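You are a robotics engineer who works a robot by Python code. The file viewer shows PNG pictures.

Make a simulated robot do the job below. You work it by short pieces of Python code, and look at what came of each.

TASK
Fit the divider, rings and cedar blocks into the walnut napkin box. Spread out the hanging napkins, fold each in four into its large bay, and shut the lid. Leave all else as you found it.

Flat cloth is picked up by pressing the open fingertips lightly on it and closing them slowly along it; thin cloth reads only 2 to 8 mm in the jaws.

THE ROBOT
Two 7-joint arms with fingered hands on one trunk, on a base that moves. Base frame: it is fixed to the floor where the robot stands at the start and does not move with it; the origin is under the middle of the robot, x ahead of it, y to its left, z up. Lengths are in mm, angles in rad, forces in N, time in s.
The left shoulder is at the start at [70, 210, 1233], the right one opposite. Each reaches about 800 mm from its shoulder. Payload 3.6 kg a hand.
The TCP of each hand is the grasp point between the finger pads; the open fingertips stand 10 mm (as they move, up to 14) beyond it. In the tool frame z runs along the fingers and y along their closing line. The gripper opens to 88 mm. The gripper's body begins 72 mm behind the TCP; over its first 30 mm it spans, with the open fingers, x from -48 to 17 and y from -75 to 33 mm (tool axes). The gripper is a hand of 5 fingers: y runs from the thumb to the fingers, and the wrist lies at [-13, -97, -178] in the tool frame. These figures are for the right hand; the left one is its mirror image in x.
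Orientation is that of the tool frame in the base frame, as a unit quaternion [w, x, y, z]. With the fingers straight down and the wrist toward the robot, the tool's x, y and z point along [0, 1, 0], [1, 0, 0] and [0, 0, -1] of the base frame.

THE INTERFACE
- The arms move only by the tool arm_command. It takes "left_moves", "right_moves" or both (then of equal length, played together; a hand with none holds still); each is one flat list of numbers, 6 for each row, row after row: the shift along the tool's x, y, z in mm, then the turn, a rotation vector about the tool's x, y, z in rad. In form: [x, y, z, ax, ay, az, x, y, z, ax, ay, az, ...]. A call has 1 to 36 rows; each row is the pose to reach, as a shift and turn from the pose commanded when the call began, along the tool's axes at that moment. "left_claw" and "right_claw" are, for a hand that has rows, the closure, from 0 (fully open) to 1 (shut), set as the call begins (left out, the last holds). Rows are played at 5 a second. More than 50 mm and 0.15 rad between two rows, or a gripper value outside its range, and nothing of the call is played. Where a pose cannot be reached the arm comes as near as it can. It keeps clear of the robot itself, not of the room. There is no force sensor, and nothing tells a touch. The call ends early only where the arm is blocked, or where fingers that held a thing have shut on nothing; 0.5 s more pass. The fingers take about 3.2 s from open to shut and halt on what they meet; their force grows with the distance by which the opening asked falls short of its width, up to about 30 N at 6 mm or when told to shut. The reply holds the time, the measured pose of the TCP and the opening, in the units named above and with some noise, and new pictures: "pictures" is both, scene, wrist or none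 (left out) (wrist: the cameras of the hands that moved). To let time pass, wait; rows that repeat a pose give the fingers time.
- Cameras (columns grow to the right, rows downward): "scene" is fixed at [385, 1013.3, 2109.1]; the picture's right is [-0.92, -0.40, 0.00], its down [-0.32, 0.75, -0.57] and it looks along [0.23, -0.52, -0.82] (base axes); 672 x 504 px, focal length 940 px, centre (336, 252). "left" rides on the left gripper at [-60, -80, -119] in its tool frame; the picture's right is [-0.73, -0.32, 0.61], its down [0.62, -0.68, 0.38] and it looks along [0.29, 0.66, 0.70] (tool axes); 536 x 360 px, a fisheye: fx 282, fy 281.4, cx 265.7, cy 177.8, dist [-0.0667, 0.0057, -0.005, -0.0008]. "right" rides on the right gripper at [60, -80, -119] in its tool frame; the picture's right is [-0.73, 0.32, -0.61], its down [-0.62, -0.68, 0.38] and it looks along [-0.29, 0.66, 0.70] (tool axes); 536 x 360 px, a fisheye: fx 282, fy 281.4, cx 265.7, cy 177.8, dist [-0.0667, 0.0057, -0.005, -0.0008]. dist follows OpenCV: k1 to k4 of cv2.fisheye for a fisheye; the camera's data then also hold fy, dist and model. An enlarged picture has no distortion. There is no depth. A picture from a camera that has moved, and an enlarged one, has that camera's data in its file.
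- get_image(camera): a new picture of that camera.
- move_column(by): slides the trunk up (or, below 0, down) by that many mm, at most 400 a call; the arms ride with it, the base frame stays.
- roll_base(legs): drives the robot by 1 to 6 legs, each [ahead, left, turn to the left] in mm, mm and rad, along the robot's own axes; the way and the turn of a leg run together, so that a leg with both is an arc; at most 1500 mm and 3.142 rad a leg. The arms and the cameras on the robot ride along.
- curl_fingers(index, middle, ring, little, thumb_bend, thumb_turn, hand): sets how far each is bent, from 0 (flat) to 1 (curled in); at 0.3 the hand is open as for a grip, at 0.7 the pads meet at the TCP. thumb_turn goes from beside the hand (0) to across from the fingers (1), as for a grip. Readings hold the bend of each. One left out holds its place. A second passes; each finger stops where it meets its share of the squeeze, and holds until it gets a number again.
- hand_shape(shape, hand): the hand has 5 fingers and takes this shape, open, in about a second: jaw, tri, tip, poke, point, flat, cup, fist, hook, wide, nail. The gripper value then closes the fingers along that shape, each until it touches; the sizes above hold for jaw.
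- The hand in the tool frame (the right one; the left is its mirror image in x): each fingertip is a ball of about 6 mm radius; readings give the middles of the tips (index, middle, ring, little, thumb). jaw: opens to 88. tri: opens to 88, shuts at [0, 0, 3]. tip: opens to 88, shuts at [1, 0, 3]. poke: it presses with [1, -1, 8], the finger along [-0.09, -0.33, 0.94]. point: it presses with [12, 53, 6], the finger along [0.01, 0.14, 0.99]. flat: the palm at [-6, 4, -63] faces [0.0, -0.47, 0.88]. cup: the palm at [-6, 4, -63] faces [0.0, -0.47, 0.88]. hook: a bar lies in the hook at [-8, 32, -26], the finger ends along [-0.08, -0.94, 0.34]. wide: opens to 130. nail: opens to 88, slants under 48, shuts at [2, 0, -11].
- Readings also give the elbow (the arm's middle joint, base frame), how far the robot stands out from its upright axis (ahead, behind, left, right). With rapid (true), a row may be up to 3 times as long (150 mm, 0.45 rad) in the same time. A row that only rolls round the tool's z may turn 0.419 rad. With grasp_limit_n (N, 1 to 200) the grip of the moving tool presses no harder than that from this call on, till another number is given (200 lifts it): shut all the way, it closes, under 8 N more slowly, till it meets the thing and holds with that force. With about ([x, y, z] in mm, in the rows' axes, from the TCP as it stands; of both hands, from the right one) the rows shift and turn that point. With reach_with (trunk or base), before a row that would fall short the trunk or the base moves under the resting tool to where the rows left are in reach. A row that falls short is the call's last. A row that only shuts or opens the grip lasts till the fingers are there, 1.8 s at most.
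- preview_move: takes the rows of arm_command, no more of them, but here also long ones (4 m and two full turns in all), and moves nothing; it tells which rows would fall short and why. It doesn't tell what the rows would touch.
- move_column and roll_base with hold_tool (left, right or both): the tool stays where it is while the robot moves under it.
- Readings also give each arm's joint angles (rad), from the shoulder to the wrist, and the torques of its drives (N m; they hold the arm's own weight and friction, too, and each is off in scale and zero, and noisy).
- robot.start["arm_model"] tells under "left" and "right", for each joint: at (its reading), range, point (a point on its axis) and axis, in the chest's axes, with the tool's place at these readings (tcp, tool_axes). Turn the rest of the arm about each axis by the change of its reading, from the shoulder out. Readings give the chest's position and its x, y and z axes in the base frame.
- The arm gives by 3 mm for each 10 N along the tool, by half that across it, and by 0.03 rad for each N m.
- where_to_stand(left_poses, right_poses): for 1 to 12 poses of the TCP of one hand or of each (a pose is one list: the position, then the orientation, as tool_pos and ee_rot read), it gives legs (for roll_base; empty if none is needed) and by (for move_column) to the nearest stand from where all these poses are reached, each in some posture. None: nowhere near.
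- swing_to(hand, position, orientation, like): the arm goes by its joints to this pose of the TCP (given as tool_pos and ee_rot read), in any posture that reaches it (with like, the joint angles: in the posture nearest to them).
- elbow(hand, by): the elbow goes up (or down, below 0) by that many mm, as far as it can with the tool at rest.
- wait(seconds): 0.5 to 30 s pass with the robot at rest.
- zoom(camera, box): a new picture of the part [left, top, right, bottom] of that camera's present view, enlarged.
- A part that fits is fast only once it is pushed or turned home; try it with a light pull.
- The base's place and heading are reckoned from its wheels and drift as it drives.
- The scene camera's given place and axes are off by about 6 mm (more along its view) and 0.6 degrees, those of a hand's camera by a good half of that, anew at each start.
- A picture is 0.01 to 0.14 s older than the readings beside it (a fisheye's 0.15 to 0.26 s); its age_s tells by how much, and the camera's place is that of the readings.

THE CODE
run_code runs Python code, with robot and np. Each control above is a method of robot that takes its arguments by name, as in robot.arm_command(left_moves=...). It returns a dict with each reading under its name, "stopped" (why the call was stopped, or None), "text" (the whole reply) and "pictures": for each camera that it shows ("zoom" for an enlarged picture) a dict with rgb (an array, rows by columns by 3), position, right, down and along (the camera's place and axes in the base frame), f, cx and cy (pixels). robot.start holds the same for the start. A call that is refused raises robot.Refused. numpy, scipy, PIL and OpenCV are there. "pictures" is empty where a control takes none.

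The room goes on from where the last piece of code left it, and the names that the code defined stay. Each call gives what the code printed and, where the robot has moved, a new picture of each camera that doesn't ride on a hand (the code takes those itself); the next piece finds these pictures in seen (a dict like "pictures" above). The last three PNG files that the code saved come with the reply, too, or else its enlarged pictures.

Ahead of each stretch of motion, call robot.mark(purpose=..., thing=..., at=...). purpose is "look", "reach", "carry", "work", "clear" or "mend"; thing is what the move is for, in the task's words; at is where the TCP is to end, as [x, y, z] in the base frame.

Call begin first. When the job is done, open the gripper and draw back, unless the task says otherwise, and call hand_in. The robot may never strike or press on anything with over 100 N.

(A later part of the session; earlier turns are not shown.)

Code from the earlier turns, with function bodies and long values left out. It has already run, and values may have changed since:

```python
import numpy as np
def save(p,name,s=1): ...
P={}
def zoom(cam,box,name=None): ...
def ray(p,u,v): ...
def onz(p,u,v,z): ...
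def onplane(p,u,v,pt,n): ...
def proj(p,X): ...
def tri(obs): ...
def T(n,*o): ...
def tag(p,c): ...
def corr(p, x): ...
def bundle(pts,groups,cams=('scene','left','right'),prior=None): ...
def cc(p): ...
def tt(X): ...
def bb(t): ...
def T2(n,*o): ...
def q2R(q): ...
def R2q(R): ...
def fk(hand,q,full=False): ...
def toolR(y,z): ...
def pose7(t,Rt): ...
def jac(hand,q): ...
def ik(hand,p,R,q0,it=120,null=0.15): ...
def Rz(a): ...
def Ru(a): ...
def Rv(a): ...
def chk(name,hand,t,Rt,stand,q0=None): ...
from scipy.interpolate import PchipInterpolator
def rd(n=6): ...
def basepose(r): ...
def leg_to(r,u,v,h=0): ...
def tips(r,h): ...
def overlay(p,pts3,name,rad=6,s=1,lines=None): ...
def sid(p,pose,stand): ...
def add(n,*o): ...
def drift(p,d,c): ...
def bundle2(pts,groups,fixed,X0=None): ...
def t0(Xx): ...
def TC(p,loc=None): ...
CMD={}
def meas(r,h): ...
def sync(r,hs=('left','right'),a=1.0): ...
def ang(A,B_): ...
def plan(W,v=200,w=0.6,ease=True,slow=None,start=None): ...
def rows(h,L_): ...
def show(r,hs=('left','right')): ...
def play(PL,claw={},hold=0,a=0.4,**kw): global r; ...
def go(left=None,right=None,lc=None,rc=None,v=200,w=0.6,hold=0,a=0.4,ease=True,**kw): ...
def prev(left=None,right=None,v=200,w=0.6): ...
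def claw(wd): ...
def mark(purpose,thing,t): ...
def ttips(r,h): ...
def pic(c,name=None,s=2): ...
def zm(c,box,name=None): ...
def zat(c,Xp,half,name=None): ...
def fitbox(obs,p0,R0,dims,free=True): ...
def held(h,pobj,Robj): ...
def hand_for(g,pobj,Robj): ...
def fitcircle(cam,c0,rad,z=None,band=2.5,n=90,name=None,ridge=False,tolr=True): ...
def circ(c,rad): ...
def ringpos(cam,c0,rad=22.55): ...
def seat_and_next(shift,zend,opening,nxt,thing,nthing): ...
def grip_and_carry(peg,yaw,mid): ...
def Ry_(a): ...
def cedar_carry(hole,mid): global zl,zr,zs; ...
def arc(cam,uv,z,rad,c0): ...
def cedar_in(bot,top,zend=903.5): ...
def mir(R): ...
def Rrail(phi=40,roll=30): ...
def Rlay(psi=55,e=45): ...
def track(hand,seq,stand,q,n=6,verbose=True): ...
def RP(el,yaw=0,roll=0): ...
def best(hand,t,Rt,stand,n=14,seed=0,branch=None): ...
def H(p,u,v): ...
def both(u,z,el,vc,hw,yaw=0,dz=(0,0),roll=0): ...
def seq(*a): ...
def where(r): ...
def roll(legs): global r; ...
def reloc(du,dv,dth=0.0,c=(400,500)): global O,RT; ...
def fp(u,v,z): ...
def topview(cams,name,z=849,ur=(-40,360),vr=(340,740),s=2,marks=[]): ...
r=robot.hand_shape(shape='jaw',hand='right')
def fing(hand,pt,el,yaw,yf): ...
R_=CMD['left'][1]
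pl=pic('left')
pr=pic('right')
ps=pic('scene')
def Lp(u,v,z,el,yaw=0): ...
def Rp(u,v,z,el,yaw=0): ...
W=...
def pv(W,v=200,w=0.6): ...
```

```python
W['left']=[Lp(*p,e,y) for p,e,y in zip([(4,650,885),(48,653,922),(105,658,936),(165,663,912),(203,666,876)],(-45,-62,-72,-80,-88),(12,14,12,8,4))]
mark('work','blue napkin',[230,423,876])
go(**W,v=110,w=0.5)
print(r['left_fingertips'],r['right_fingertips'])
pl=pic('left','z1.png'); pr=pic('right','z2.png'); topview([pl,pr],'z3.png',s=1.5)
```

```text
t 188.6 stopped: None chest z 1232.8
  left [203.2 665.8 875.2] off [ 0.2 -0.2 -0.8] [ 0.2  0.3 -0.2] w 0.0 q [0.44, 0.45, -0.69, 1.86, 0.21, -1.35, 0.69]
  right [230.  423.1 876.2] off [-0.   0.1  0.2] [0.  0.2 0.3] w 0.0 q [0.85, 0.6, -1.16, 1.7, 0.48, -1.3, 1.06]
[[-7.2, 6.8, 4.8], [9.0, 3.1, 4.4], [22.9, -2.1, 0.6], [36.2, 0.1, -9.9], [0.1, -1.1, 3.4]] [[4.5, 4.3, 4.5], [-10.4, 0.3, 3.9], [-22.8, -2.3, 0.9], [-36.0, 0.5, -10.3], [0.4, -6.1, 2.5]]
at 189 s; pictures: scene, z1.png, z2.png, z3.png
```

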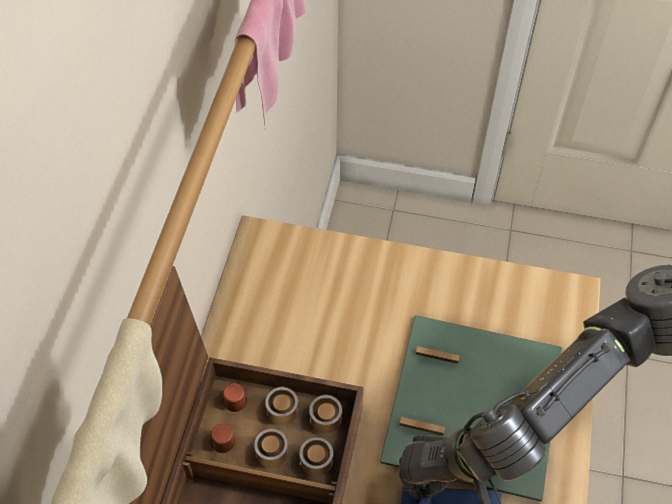

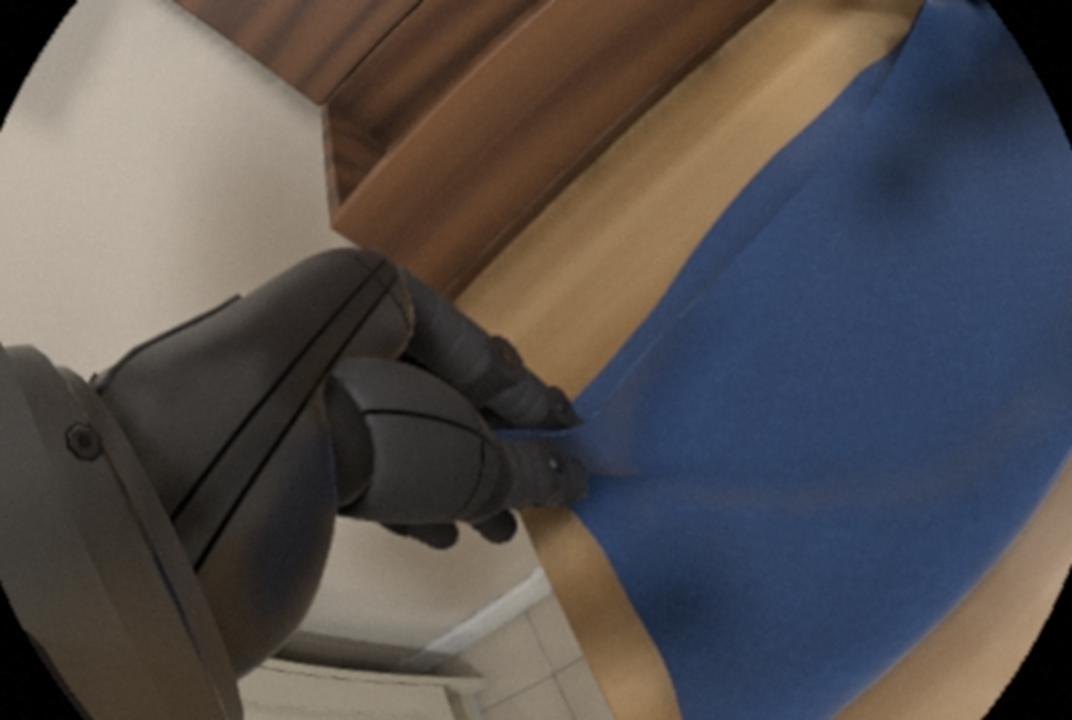

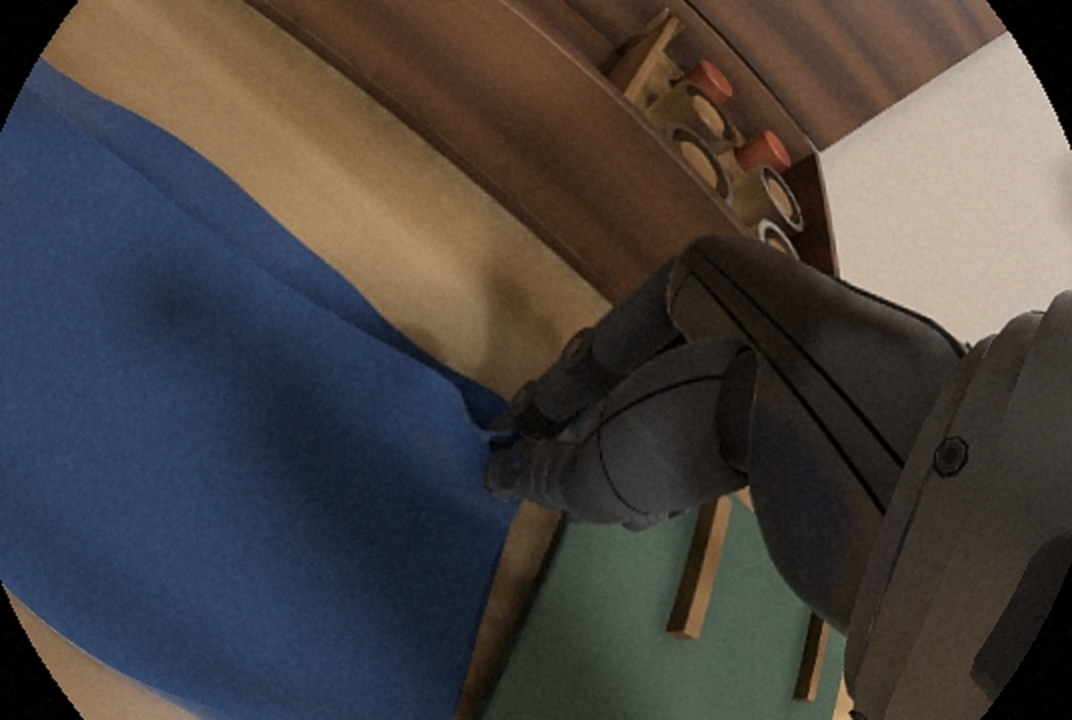

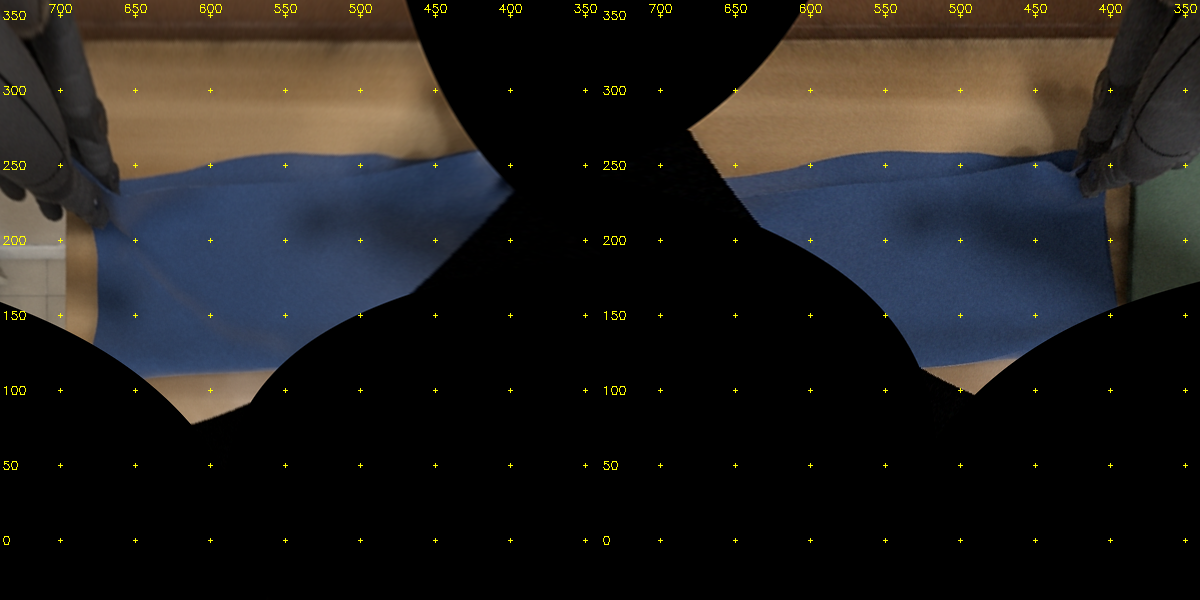

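```python
go(left=[Lp(210,667,866,-90,2)],right=[Rp(237,422,866,-94,-5)],v=40,a=0)
mark('clear','blue napkin',[262,418,915])
PL=plan(dict(left=[Lp(238,670,866,-90,2),Lp(246,670,905,-84,6)],right=[Rp(260,418,866,-94,-5),Rp(264,418,905,-88,4)]),v=[45,80],w=0.4)
PL={h:[CMD[h]]*5+PL[h] for h in PL}
play(PL,{'left':claw(34),'right':claw(34)})
pl=pic('left','z1.png'); pr=pic('right','z2.png'); topview([pl,pr],'z3.png',s=1.5)
```

```text
t 189.9 stopped: None chest z 1232.8
  left [210.2 667.  865.9] off [ 0.2  0.  -0.1] [-0.2 -0.3 -0.1] w 0.0 q [0.45, 0.43, -0.68, 1.8, 0.21, -1.35, 0.7]
  right [237.2 422.3 866.3] off [0.2 0.3 0.3] [-0.1 -0.1  0.1] w 0.0 q [0.85, 0.56, -1.15, 1.64, 0.47, -1.31, 1.09]
t 194.3 stopped: None chest z 1232.8
  left [246.  670.  904.6] off [-0.   0.  -0.4] [-0.  -0.2 -0.1] w 31.7 q [0.52, 0.44, -0.66, 1.78, 0.25, -1.28, 0.61]
  right [263.9 418.  905.7] off [-0.1 -0.   0.7] [0.  0.  0.2] w 33.0 q [0.9, 0.61, -1.12, 1.67, 0.51, -1.19, 0.93]
at 194 s; pictures: scene, z1.png, z2.png, z3.png
```

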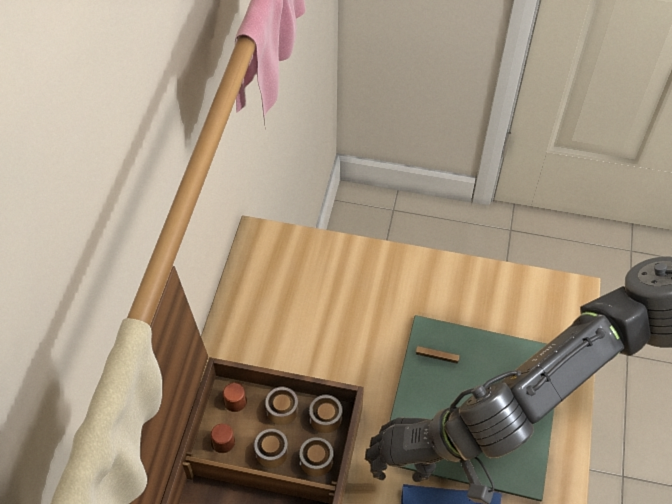

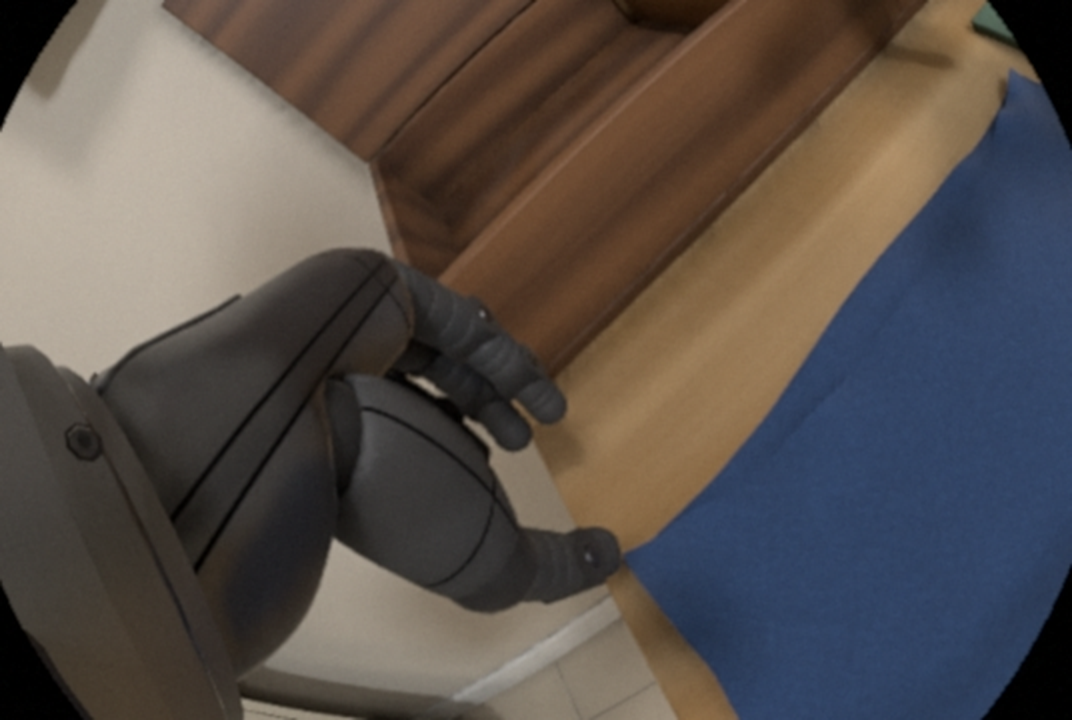

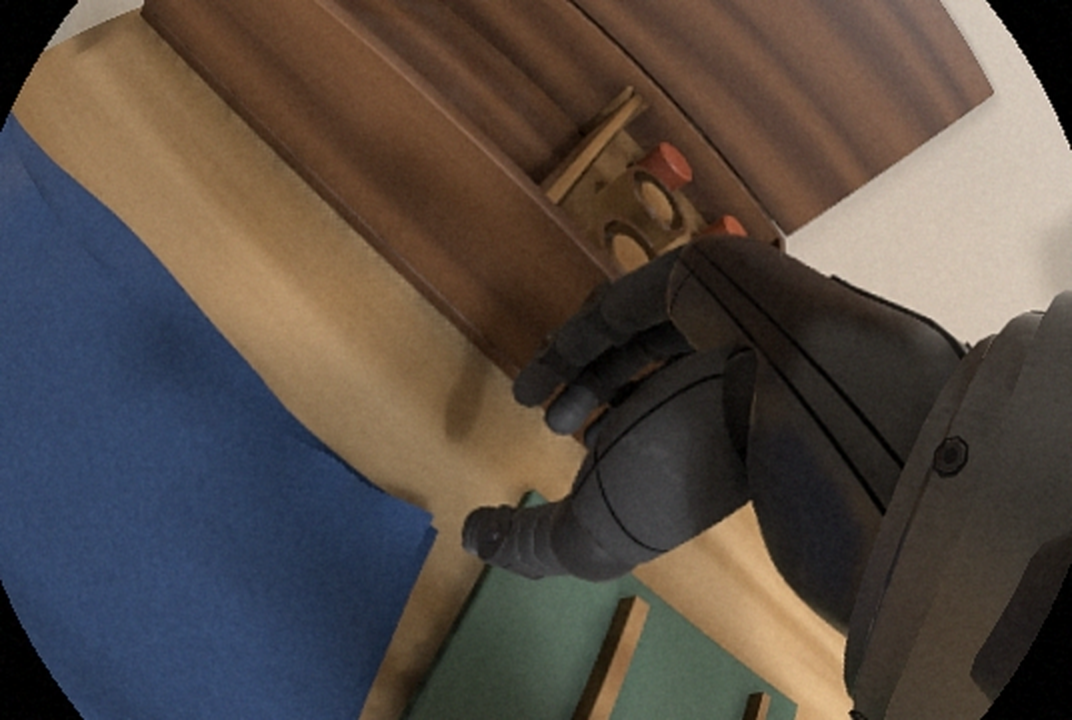

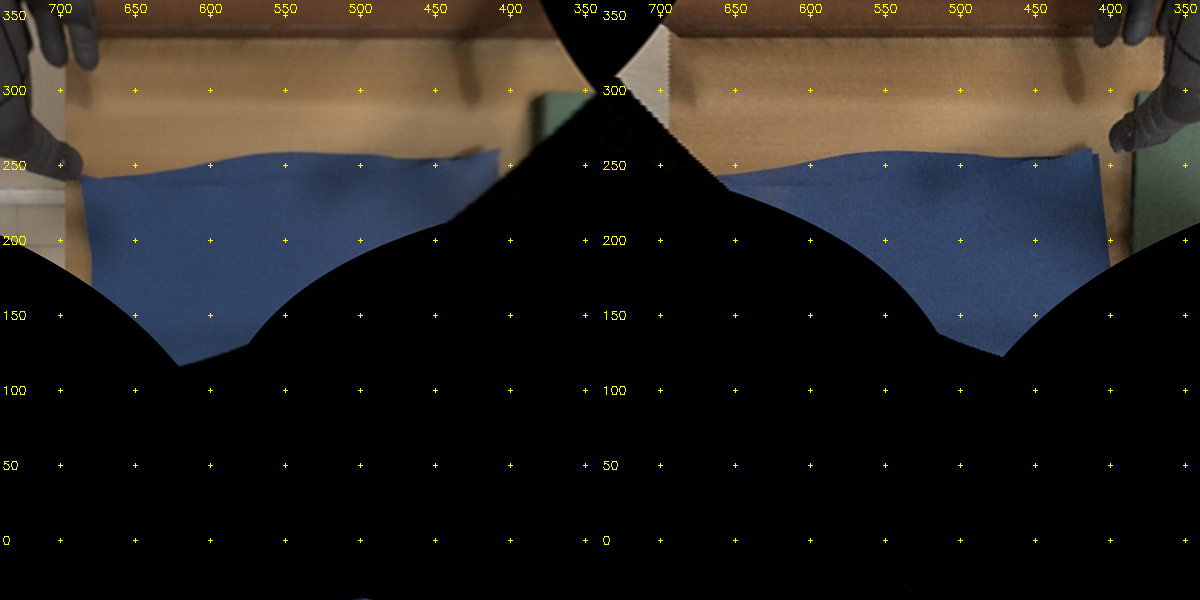

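```python
for st in [(-330,552,0,1233),(-212,552,0,1233),(-212,552,0,1150),(-212,620,0,1233),(-212,620,0,1170)]:
    print(st)
    for n,t,R_ in [('press80',[177,700,838],mir(RP(-48,80))),('pinch80',[177,710,855],mir(RP(-32,80))),('pinch65',[177,710,855],mir(RP(-35,65))),('lift',[250,620,1150],mir(RP(-55,40))),('touch',[385,570,1115],mir(RP(-55,5))),('rev',[520,570,990],mir(RP(-60,5))),('end',[412,570,885],mir(RP(-80,5)))]:
        q,err,m,e_=best('left',t,R_,st,n=4,branch=-1); print(f'   {n:8s} err {err:.0f} m {m:.2f}',np.round(q,2).tolist())
```

```text
(-330, 552, 0, 1233)
   press80  err 273 m 0.00 [1.44, 0.53, -2.57, 1.16, -2.11, -1.18, 3.0]
   pinch80  err 257 m 0.00 [1.24, 0.5, -2.57, 0.85, -2.09, -1.41, 3.0]
   pinch65  err 154 m 0.00 [1.33, 0.62, -2.57, 1.22, -1.89, -1.3, 3.0]
   lift     err 0 m 0.55 [1.66, 0.91, -1.66, 1.96, 0.74, -0.44, 0.94]
   touch    err 0 m 0.38 [1.33, 0.32, -1.29, 1.4, 0.21, -1.03, 1.19]
   rev      err 52 m 0.07 [1.29, -0.29, 1.01, 0.11, -1.59, -0.21, 0.57]
   end      err 5 m 0.10 [1.23, -0.22, -1.47, 0.13, 0.92, -0.5, 0.58]
(-212, 552, 0, 1233)
   press80  err 173 m 0.00 [1.46, 0.78, -2.57, 1.61, -2.22, -1.01, 3.0]
   pinch80  err 153 m 0.00 [1.32, 0.74, -2.57, 1.42, -2.2, -1.39, 3.0]
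   pinch65  err 42 m 0.00 [1.29, 0.87, -2.57, 1.62, -2.03, -1.21, 3.0]
   lift     err 0 m 0.08 [1.48, 1.1, -1.44, 2.43, 0.57, -0.72, 1.09]
   touch    err 0 m 0.07 [0.61, -0.03, -0.52, 1.94, -0.25, -1.35, 0.44]
   rev      err 0 m 0.58 [1.15, 0.22, -1.31, 1.12, 0.09, -0.83, 1.22]
   end      err 0 m 0.36 [1.05, 0.32, -1.41, 1.37, 0.33, -1.05, 1.2]
(-212, 552, 0, 1150)
   press80  err 0 m 0.53 [0.07, 0.97, -0.48, 1.84, 2.33, -0.89, -1.62]
   pinch80  err 212 m 0.00 [1.62, 0.93, -2.57, 1.74, -2.29, -1.23, 3.0]
   pinch65  err 84 m 0.00 [1.57, 1.09, -2.57, 1.91, -2.13, -0.99, 3.0]
   lift     err 0 m 0.14 [1.73, 1.08, -1.39, 2.37, 0.95, -0.79, 0.96]
   touch    err 0 m 0.08 [1.79, 0.5, -1.64, 1.93, 0.51, -1.33, 1.53]
   rev      err 0 m 0.47 [1.31, 0.26, -1.32, 1.23, 0.28, -0.95, 1.15]
   end      err 0 m 0.26 [1.29, 0.38, -1.52, 1.51, 0.54, -1.15, 1.25]
(-212, 620, 0, 1233)
   press80  err 95 m 0.00 [1.43, 0.64, -2.57, 1.66, -2.05, -0.92, 3.0]
   pinch80  err 99 m 0.00 [1.31, 0.62, -2.57, 1.5, -2.09, -1.28, 3.0]
   pinch65  err 5 m 0.00 [1.09, 0.87, -2.26, 1.7, -2.07, -0.96, 3.0]
   lift     err 0 m 0.13 [1.45, 0.83, -1.42, 2.38, 0.47, -0.93, 1.19]
   touch    err 0 m 0.07 [0.67, -0.15, -0.64, 1.79, -0.38, -1.35, 0.54]
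   rev      err 0 m 0.41 [1.17, 0.01, -1.3, 0.92, 0.03, -0.84, 1.24]
   end      err 0 m 0.33 [1.05, 0.11, -1.39, 1.2, 0.29, -1.08, 1.21]
(-212, 620, 0, 1170)
   press80  err 99 m 0.00 [0.0, 0.0, 0.0, 0.0, 0.0, 0.0, 0.0]
   pinch80  err 116 m 0.00 [1.51, 0.74, -2.57, 1.74, -2.12, -1.17, 3.0]
   pinch65  err 5 m 0.00 [1.24, 1.01, -2.26, 1.92, -2.06, -0.82, 3.0]
   lift     err 0 m 0.16 [1.66, 0.82, -1.39, 2.35, 0.71, -0.95, 1.16]
   touch    err 0 m 0.06 [1.82, 0.27, -1.74, 1.79, 0.51, -1.36, 1.66]
   rev      err 0 m 0.45 [1.28, 0.05, -1.3, 1.03, 0.18, -0.94, 1.18]
   end      err 0 m 0.24 [1.22, 0.16, -1.48, 1.33, 0.46, -1.18, 1.25]
at 194 s; pictures: none, as the robot has not moved
```

```python
qL=np.array(r['left_joint angles'])
for st in [(-330,552,0,1233),(-212,552,0,1233),(-212,600,0,1233),(-212,552,0,1180)]:
    print(st)
    track('left',[('now',[246+st[0]+330,670+st[1]-552,905],mir(RP(-84,6))),('pre',[177,700,890],mir(RP(-65,70))),('press',[177,700,838],mir(RP(-48,80))),('pinch',[177,710,855],mir(RP(-32,80))),('up',[230,640,1000],mir(RP(-50,65))),('lift',[290,580,1150],mir(RP(-50,45))),('touch',[385,570,1115],mir(RP(-50,10))),('rev',[520,570,990],mir(RP(-60,5))),('end',[412,570,885],mir(RP(-80,5)))],st,qL)
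```

```text
(-330, 552, 0, 1233)
  left  now       err   0.0 margin 0.18/0.18 [0.65, 0.52, -0.84, 1.73, 0.32, -1.23, 0.76] [253.0, 341.0, 1026.0]
  left  pre       err   0.0 margin 0.40/0.67 [0.59, 0.87, -0.88, 1.57, 1.99, -0.74, -1.21] [203.0, 428.0, 1065.0]
  left  press     err   0.0 margin 0.21/0.21 [0.49, 0.58, -0.63, 1.04, 2.25, -1.2, -1.82] [214.0, 361.0, 1010.0]
  left  pinch     err   8.7 margin 0.00/0.00 [0.54, 0.51, -0.65, 0.78, 2.53, -1.41, -2.03] [229.0, 344.0, 1009.0]
  left  up        err   0.0 margin 0.14/0.65 [0.58, 0.65, -0.59, 1.61, 1.83, -0.77, -1.01] [227.0, 382.0, 1035.0]
  left  lift      err   0.0 margin 0.72/0.75 [1.02, 0.6, -0.84, 1.74, 1.0, -0.67, 0.15] [305.0, 363.0, 1113.0]
  left  touch     err   0.0 margin 0.49/0.49 [1.05, 0.26, -0.91, 1.44, 0.03, -0.93, 0.88] [339.0, 264.0, 1099.0]
  left  rev       err  59.6 margin 0.05/0.05 [1.37, -0.22, -2.47, 0.09, 1.46, -0.22, 1.06] [353.0, 125.0, 1152.0]
  left  end       err  60.6 margin 0.00/0.19 [1.27, -0.17, -1.85, 0.23, 1.2, -0.49, 0.7] [349.0, 128.0, 1137.0]
(-212, 552, 0, 1233)
  left  now       err   0.0 margin 0.18/0.18 [0.65, 0.52, -0.84, 1.73, 0.32, -1.23, 0.76] [253.0, 341.0, 1026.0]
  left  pre       err   0.0 margin 0.38/0.50 [0.45, 1.2, -1.05, 2.01, 2.08, -0.41, -1.25] [140.0, 484.0, 1118.0]
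  left  press     err   0.0 margin 0.36/0.36 [0.02, 0.74, -0.42, 1.57, 2.2, -1.05, -1.76] [100.0, 406.0, 1000.0]
  left  pinch     err   0.0 margin 0.15/0.15 [0.02, 0.67, -0.37, 1.39, 2.46, -1.27, -1.97] [101.0, 390.0, 987.0]
  left  up        err   0.0 margin 0.28/0.42 [0.21, 0.86, -0.46, 2.09, 1.69, -0.61, -0.81] [138.0, 433.0, 1035.0]
  left  lift      err   0.0 margin 0.26/0.27 [0.82, 0.73, -0.73, 2.24, 0.73, -0.85, 0.48] [259.0, 399.0, 1085.0]
  left  touch     err   0.0 margin 0.15/0.15 [0.94, 0.43, -1.0, 1.98, -0.04, -1.27, 1.01] [311.0, 313.0, 1076.0]
  left  rev       err   0.0 margin 0.21/0.56 [1.0, 0.16, -1.01, 1.12, -0.02, -0.84, 1.0] [335.0, 231.0, 1082.0]
  left  end       err   0.0 margin 0.33/0.33 [0.93, 0.29, -1.22, 1.37, 0.25, -1.09, 1.06] [316.0, 269.0, 1061.0]
(-212, 600, 0, 1233)
  left  now       err   0.0 margin 0.18/0.18 [0.65, 0.52, -0.84, 1.73, 0.32, -1.23, 0.76] [253.0, 341.0, 1026.0]
  left  pre       err   0.0 margin 0.37/0.46 [0.75, 1.12, -1.4, 2.05, 1.85, -0.25, -0.96] [180.0, 472.0, 1121.0]
  left  press     err   0.0 margin 0.46/0.46 [0.05, 0.68, -0.49, 1.63, 2.11, -0.95, -1.69] [106.0, 390.0, 988.0]
  left  pinch     err   0.0 margin 0.23/0.23 [0.01, 0.58, -0.38, 1.46, 2.36, -1.18, -1.92] [99.0, 367.0, 972.0]
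  left  up        err   0.0 margin 0.36/0.40 [0.33, 0.8, -0.64, 2.11, 1.45, -0.54, -0.59] [165.0, 416.0, 1028.0]
  left  lift      err   0.0 margin 0.29/0.31 [0.89, 0.6, -0.85, 2.21, 0.58, -0.92, 0.58] [288.0, 362.0, 1083.0]
  left  touch     err   0.0 margin 0.10/0.10 [0.96, 0.28, -1.03, 1.89, -0.11, -1.31, 1.01] [324.0, 269.0, 1073.0]
  left  rev       err   0.0 margin 0.17/0.43 [1.05, 0.03, -1.05, 0.99, -0.07, -0.84, 1.06] [341.0, 191.0, 1092.0]
  left  end       err   0.0 margin 0.31/0.31 [0.97, 0.16, -1.28, 1.26, 0.24, -1.1, 1.12] [327.0, 229.0, 1068.0]
(-212, 552, 0, 1180)
  left  now       err   0.0 margin 0.10/0.10 [0.84, 0.6, -0.96, 1.81, 0.46, -1.31, 0.86] [278.0, 362.0, 1016.0]
  left  pre       err   0.0 margin 0.33/0.38 [0.64, 1.3, -1.15, 2.13, 2.06, -0.4, -1.09] [143.0, 496.0, 1102.0]
  left  press     err   0.0 margin 0.41/0.41 [0.0, 0.82, -0.37, 1.75, 2.19, -1.0, -1.61] [96.0, 426.0, 965.0]
  left  pinch     err   0.0 margin 0.21/0.21 [-0.04, 0.71, -0.27, 1.6, 2.43, -1.2, -1.81] [87.0, 403.0, 943.0]
  left  up        err   0.0 margin 0.33/0.33 [0.33, 0.93, -0.46, 2.18, 1.65, -0.62, -0.61] [155.0, 447.0, 1007.0]
  left  lift      err   0.0 margin 0.25/0.28 [1.07, 0.79, -0.83, 2.23, 0.83, -0.88, 0.6] [281.0, 410.0, 1087.0]
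  left  touch     err   0.0 margin 0.12/0.12 [1.43, 0.55, -1.38, 1.99, 0.22, -1.3, 1.34] [342.0, 344.0, 1147.0]
  left  rev       err   0.0 margin 0.18/0.51 [1.28, 0.26, -1.36, 1.2, 0.23, -0.91, 1.21] [361.0, 259.0, 1100.0]
  left  end       err   0.0 margin 0.31/0.31 [1.24, 0.36, -1.54, 1.47, 0.49, -1.11, 1.27] [349.0, 289.0, 1085.0]
at 194 s; pictures: none, as the robot has not moved
```

```python
def fakecam(hand,t,Rt):
    sx=1 if hand=='right' else -1
    c=dict(P['right'] if hand=='right' else P['left']); 
    c['position']=np.array(t,float)+Rt@[60*sx,-80,-119]; c['right']=Rt@[-0.73,0.32*sx,-0.61*sx]; c['down']=Rt@[-0.62*sx,-0.68,0.38]; c['along']=Rt@[-0.29*sx,0.66,0.70]; return c
for t,R_ in [([330,370,1100],RP(-75,35)),([300,380,1100],RP(-80,45)),([280,390,1090],RP(-75,50))]:
    c=fakecam('right',t,R_); print(t,c['position'],proj(c,[[177,698,850],[120,690,850],[340,460,860],[340,680,860],[550,460,860],[550,680,860],[385,570,1115]]).round().tolist())
    print('   ',best('right',t,R_,(-220,552,0,1233),n=5,branch=-1)[:3])
print(where(r))
g=robot.where_to_stand(left_poses=[pose7([560,570,900],mir(RP(-70,5)))],right_poses=[pose7([560,470,900],RP(-70,5))]); print(g['text'])
```

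```text
[330, 370, 1100] [ 207.1  357.2 1194.2] [[-9.0, 118.0], [-33.0, 125.0], [106.0, 242.0], [71.0, 117.0], [213.0, 213.0], [165.0, 118.0], [200.0, 25.0]]
    (array([ 1.7,  1.1, -1.7,  2. ,  1.3, -0.7,  0.4]), np.float64(1.4201917387187873e-13), 0.5458218570554183)
[300, 380, 1100] [ 187.3  352.1 1203.3] [[41.0, 101.0], [13.0, 103.0], [146.0, 235.0], [124.0, 112.0], [252.0, 222.0], [216.0, 126.0], [259.0, 44.0]]
    (array([ 1.8,  1.1, -1.8,  2. ,  1.6, -0.7,  0.1]), np.float64(3.234887127704597e-13), 0.5331853036430982)
[280, 390, 1090] [ 164.6  345.8 1184.2] [[55.0, 111.0], [27.0, 109.0], [159.0, 254.0], [138.0, 132.0], [263.0, 247.0], [227.0, 152.0], [282.0, 70.0]]
    (array([ 1.8,  1.2, -1.9,  2.1,  1.6, -0.6,  0. ]), np.float64(2.7404264093278543e-13), 0.45270162328433594)
(array([-325.2,  547.5]), np.float64(-0.10172291252336955))
legs: [[225.0, -225.0, 0.0], [0.0, 0.0, 0.262]]
by: -100.0
at 194 s; pictures: scene
```

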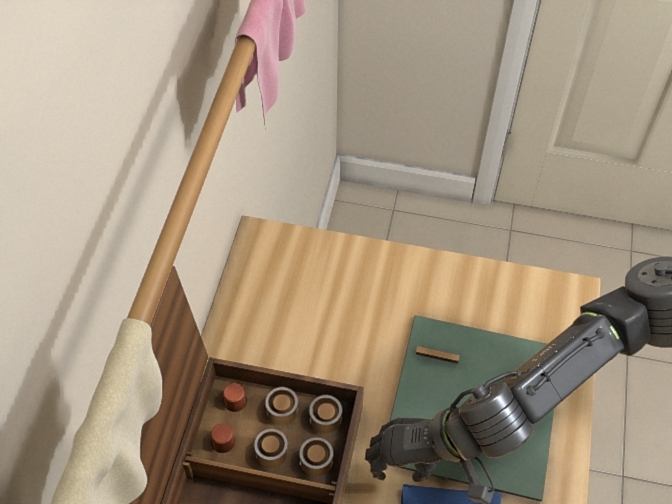

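```python
Rpk=RP(-80,45)
pre=fing('left',[178,655,885],-65,80,34)
W=dict(left=[([215,685,915],mir(RP(-76,40))),pre],right=[([275,405,1010],RP(-84,24)),([300,380,1100],Rpk)])
print(pv(W))
mark('reach','blue napkin',pre[0])
go(**W,lc=claw(56),v=170,w=0.65)
def roll_hold(legs,which='both'):
    global r
    r=robot.roll_base(legs=[[float(a) for a in l] for l in legs],hold_tool=which); show(r); sync(r); print('base',where(r))
roll_hold([[105,3,0]])
pl=pic('left','z1.png'); pr=pic('right','z2.png'); topview([pl,pr],'z3.png',s=1.5)
```

```text
(14, ['every row is in reach'])
t 197.3 stopped: None chest z 1233.4
  left [170.9 686.4 873.5] off [0.5 0.1 0.2] [-0.1 -0.1  0. ] w 58.3 q [0.49, 0.72, -0.67, 1.48, 1.88, -1.02, -1.32]
  right [ 300.5  380.  1099.8] off [ 0.5 -0.  -0.2] [ 0.1 -0.1  0.2] w 33.0 q [1.23, 0.76, -0.96, 1.52, 1.42, -1.1, -0.17]
t 202.4 stopped: stopped in leg 1: the robot was blocked (the scanner: something stands in the base's way); the commanded pose is now the measured one chest z 1233.6
  left [170.7 685.8 872.6] off [ 0.1 -0.5 -0.8] [-0.   0.1  0.2] w 58.3 q [0.22, 0.93, -0.64, 1.86, 1.88, -0.83, -1.26]
  right [ 300.8  379.9 1100.4] off [ 0.6 -0.1  0.5] [ 0.1 -0.1  0.1] w 33.0 q [1.12, 1.01, -0.92, 1.96, 1.38, -1.08, 0.07]
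base (array([-230.7,  548.5]), np.float64(0.2420517645551247))
at 202 s; pictures: scene, z1.png, z2.png, z3.png
```

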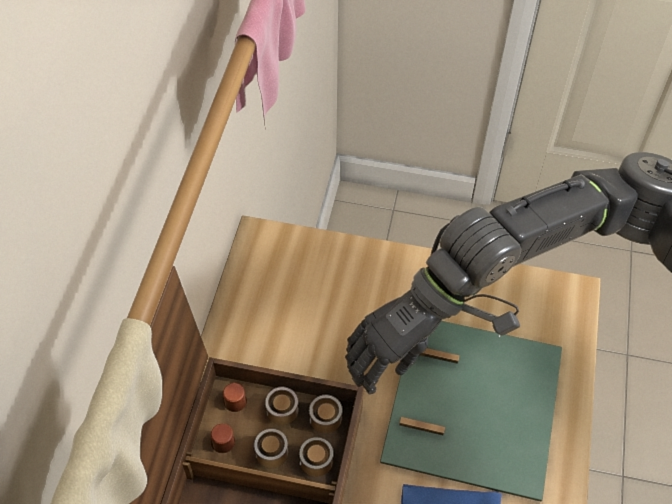

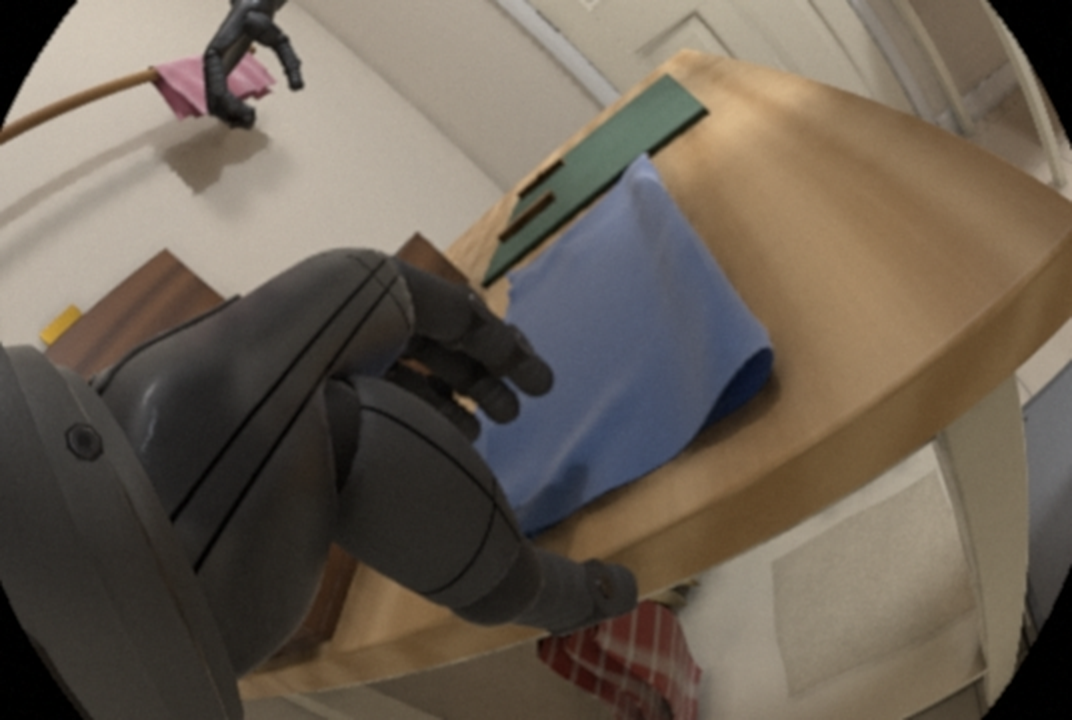

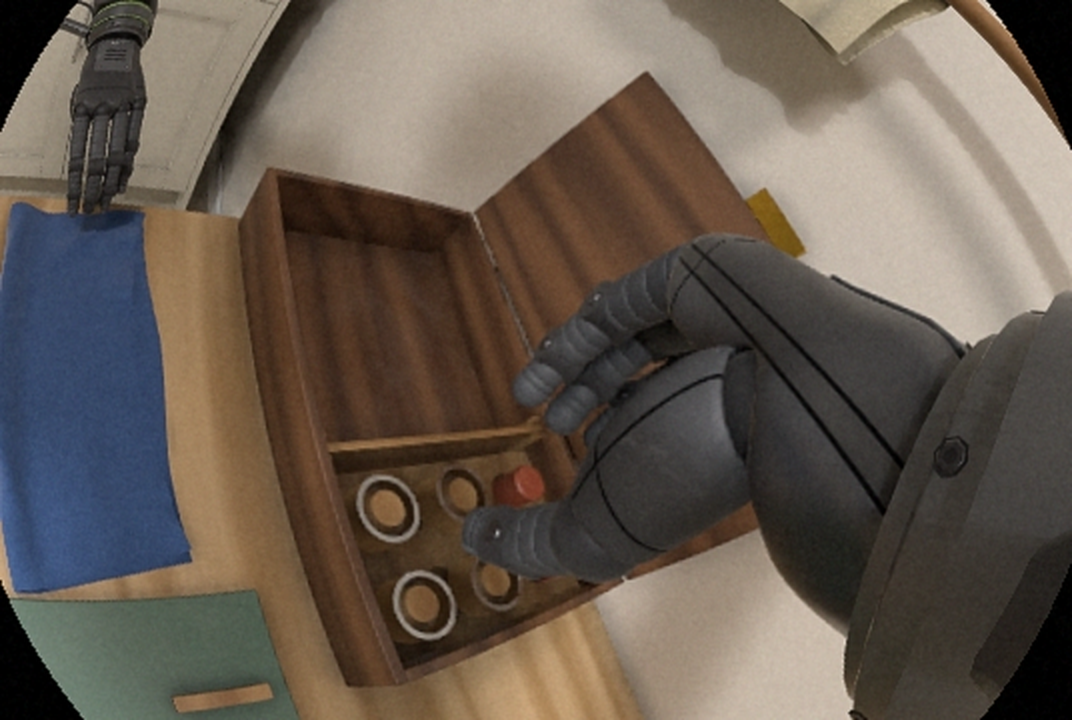

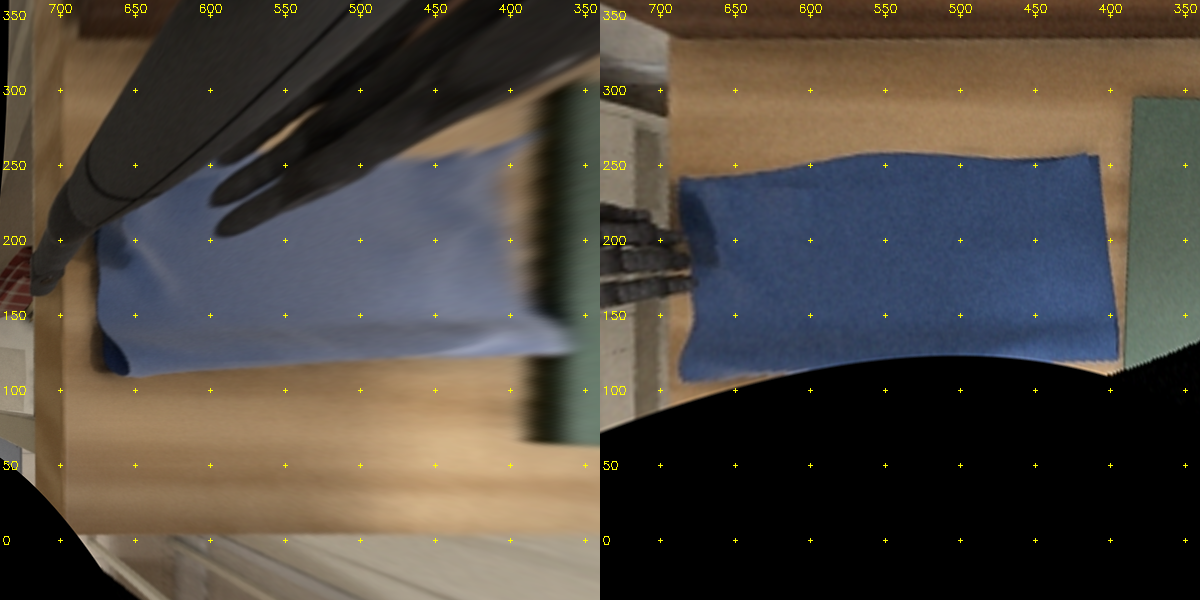

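```python
yf=r['left_fingertips'][0][1]; print(r['left_fingertips'])
W=dict(left=[fing('left',[178,646,868],-68,82,yf),fing('left',[178,646,855],-68,82,yf),fing('left',[178,670,855],-56,82,yf)])
W2=dict(left=W['left']+[fing('left',[178,694,855],-38,82,yf),([176,709,856],mir(RP(-36,82)))]); print(pv(W2))
mark('reach','blue napkin',[176,709,856])
go(**W,v=[50,25,30],w=0.3,a=0)
print(ttips(r,'left'))
pl=pic('left','z1.png'); pr=pic('right'); topview([pl,pr],'z3.png',s=1.5)
```

```text
[[-4.9, 34.0, 3.8], [8.4, 34.6, 4.2], [23.2, 33.9, -0.6], [35.2, 33.6, -10.2], [-0.3, -35.1, 3.3]]
(9, ['every row is in reach'])
t 205.2 stopped: None chest z 1233.6
  left [172.  698.6 839.1] off [ 0.2 -0.7  0.6] [-0.1 -0.1  0.1] w 57.2 q [0.13, 0.81, -0.54, 1.63, 2.1, -0.98, -1.62]
[[170.7 668.1 856. ]
 [185.3 670.5 855.5]
 [198.9 674.4 858.7]
 [209.9 681.7 866.5]
 [167.9 725.5 816.7]]
at 205 s; pictures: scene, z1.png, z3.png
```

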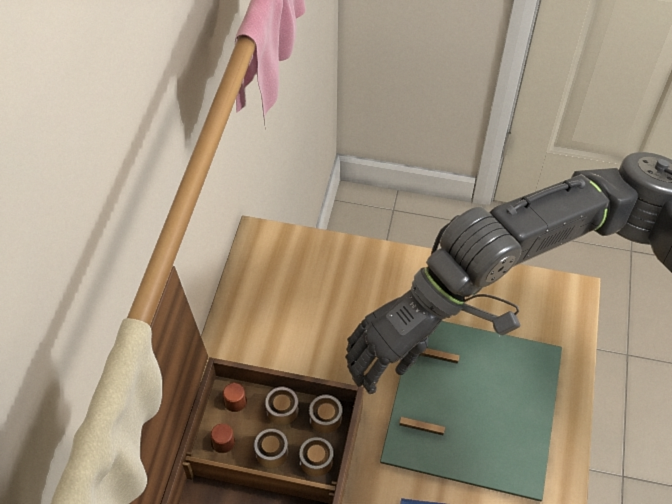

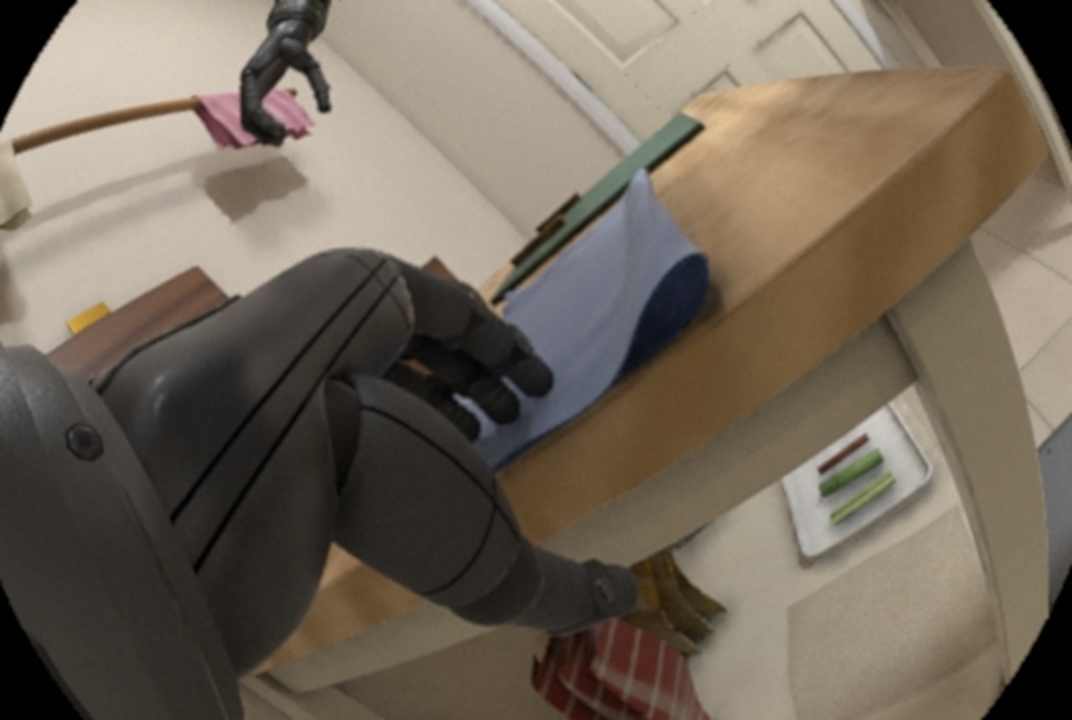

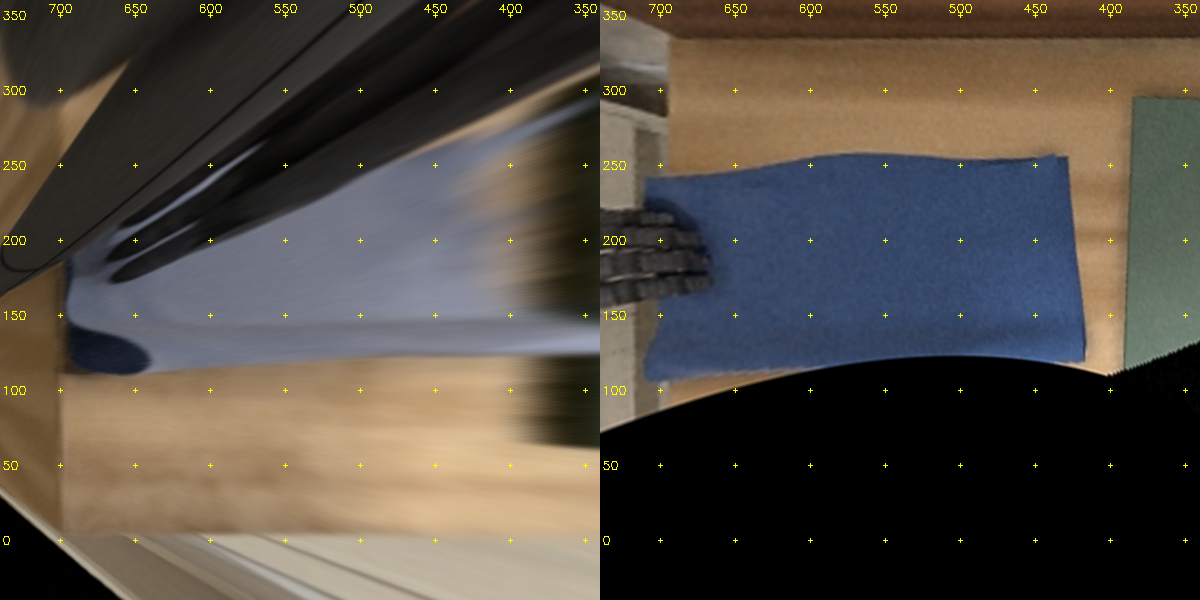

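```python
go(left=[fing('left',[178,696,854.5],-40,82,yf)],v=30,w=0.3,a=0)
print(ttips(r,'left'))
pl=pic('left','z1.png'); za=zat('left',[170,712,848],75,'z2.png'); pr=pic('right'); topview([pr],'z3.png',s=1.5,vr=(370,770))
```

```text
t 207.3 stopped: None chest z 1233.6
  left [172.5 719.1 831.3] off [-0.1 -0.6  0.9] [-0.3 -0.1  0.1] w 57.9 q [0.09, 0.68, -0.41, 1.33, 2.34, -1.27, -1.92]
[[170.3 694.4 855.8]
 [185.  696.6 855.3]
 [198.4 701.3 857.8]
 [209.2 710.5 863.7]
 [169.5 738.7 802.2]]
at 207 s; pictures: scene, z1.png, z2.png, z3.png
```

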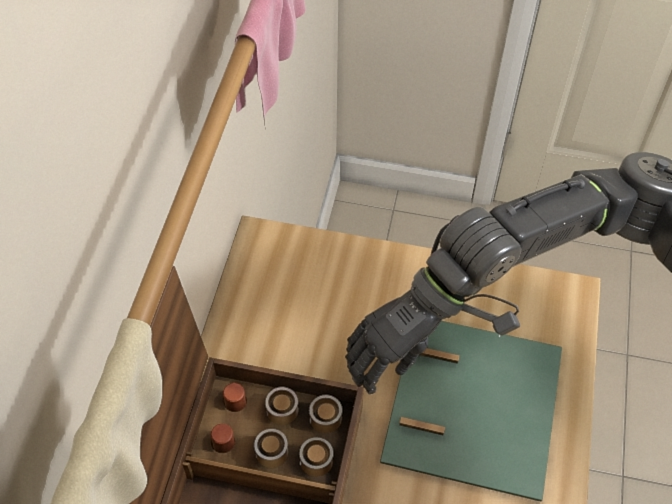

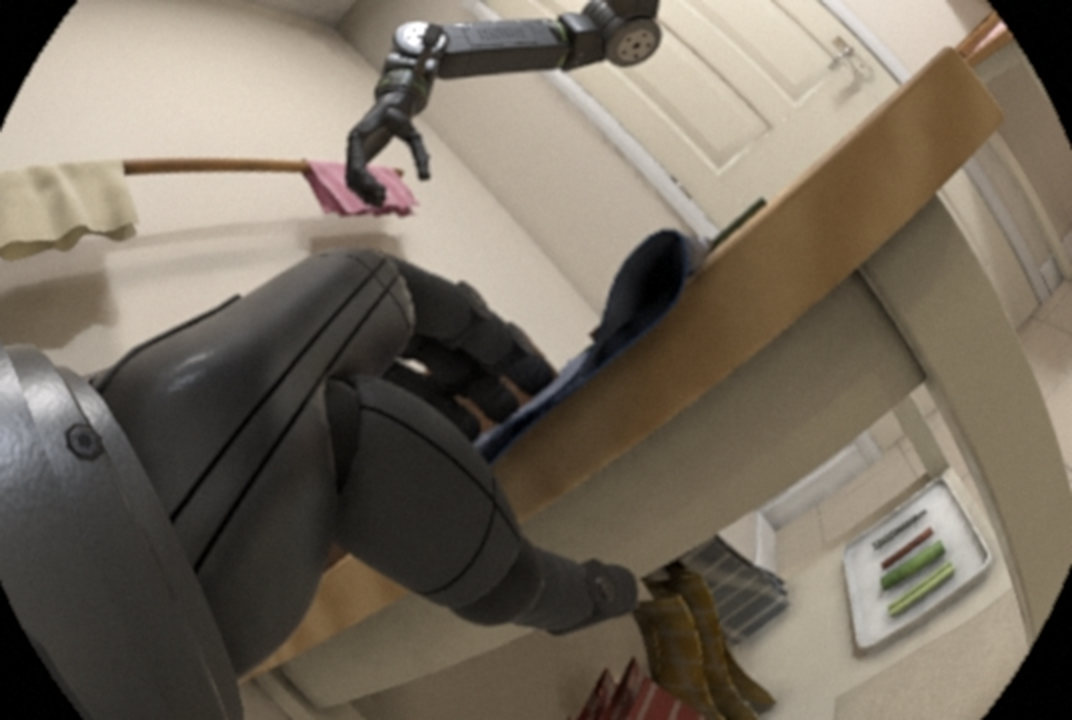

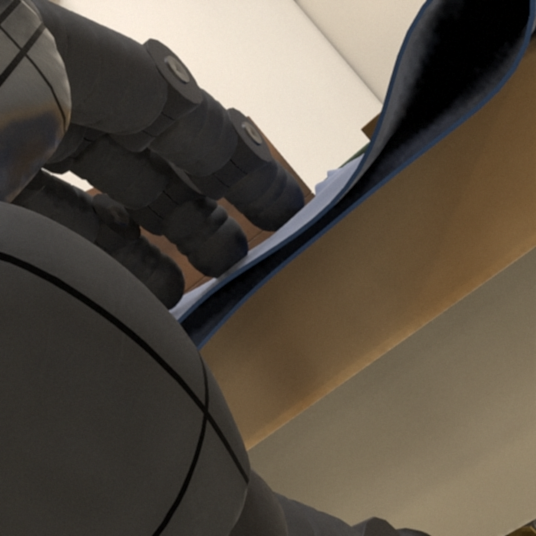

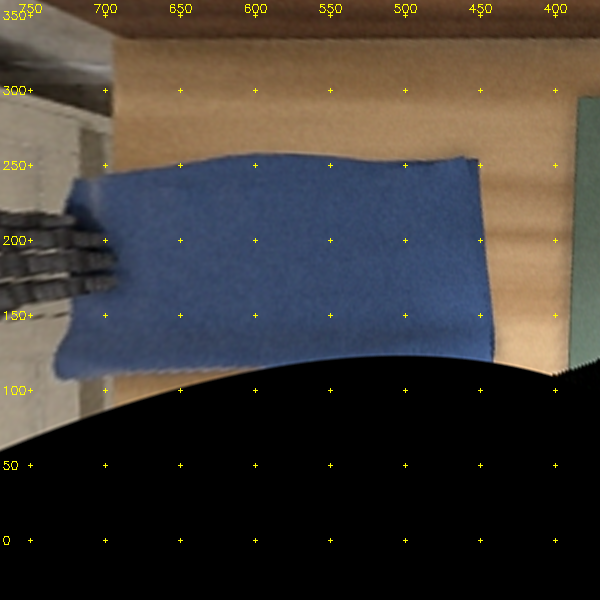

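```python
p0,R0=CMD['left']; R1=mir(RP(-38,82))
ts=[0,0.4,0.8,1.4,2.0,2.4]; Pz=np.array([p0,[173.5,709,846],[174,700,855],[174,702,855],[174,707,855],[174,707,855]])
f=PchipInterpolator(ts,Pz); L_=[(f(t),R1 if t>0.3 else R0) for t in np.arange(1,13)*0.2]
play({'left':L_},{'left':1.0},a=0,grasp_limit_n=10)
print(r['left_fingertips'])
za=zat('left',[170,708,852],75,'z2.png'); pl=pic('left','z1.png')
```

```text
t 210.1 stopped: None chest z 1233.7
  left [174.  706.5 857.1] off [ 0.  -0.5  2.1] [-0.  -0.1 -0. ] w 0.0 q [0.09, 0.7, -0.41, 1.43, 2.37, -1.22, -1.88]
[[-5.7, 3.3, 4.4], [10.1, 3.8, 5.0], [23.0, -1.1, -0.1], [36.4, 0.9, -10.0], [1.1, -9.6, 3.7]]
at 210 s; pictures: scene, z2.png, z1.png
```

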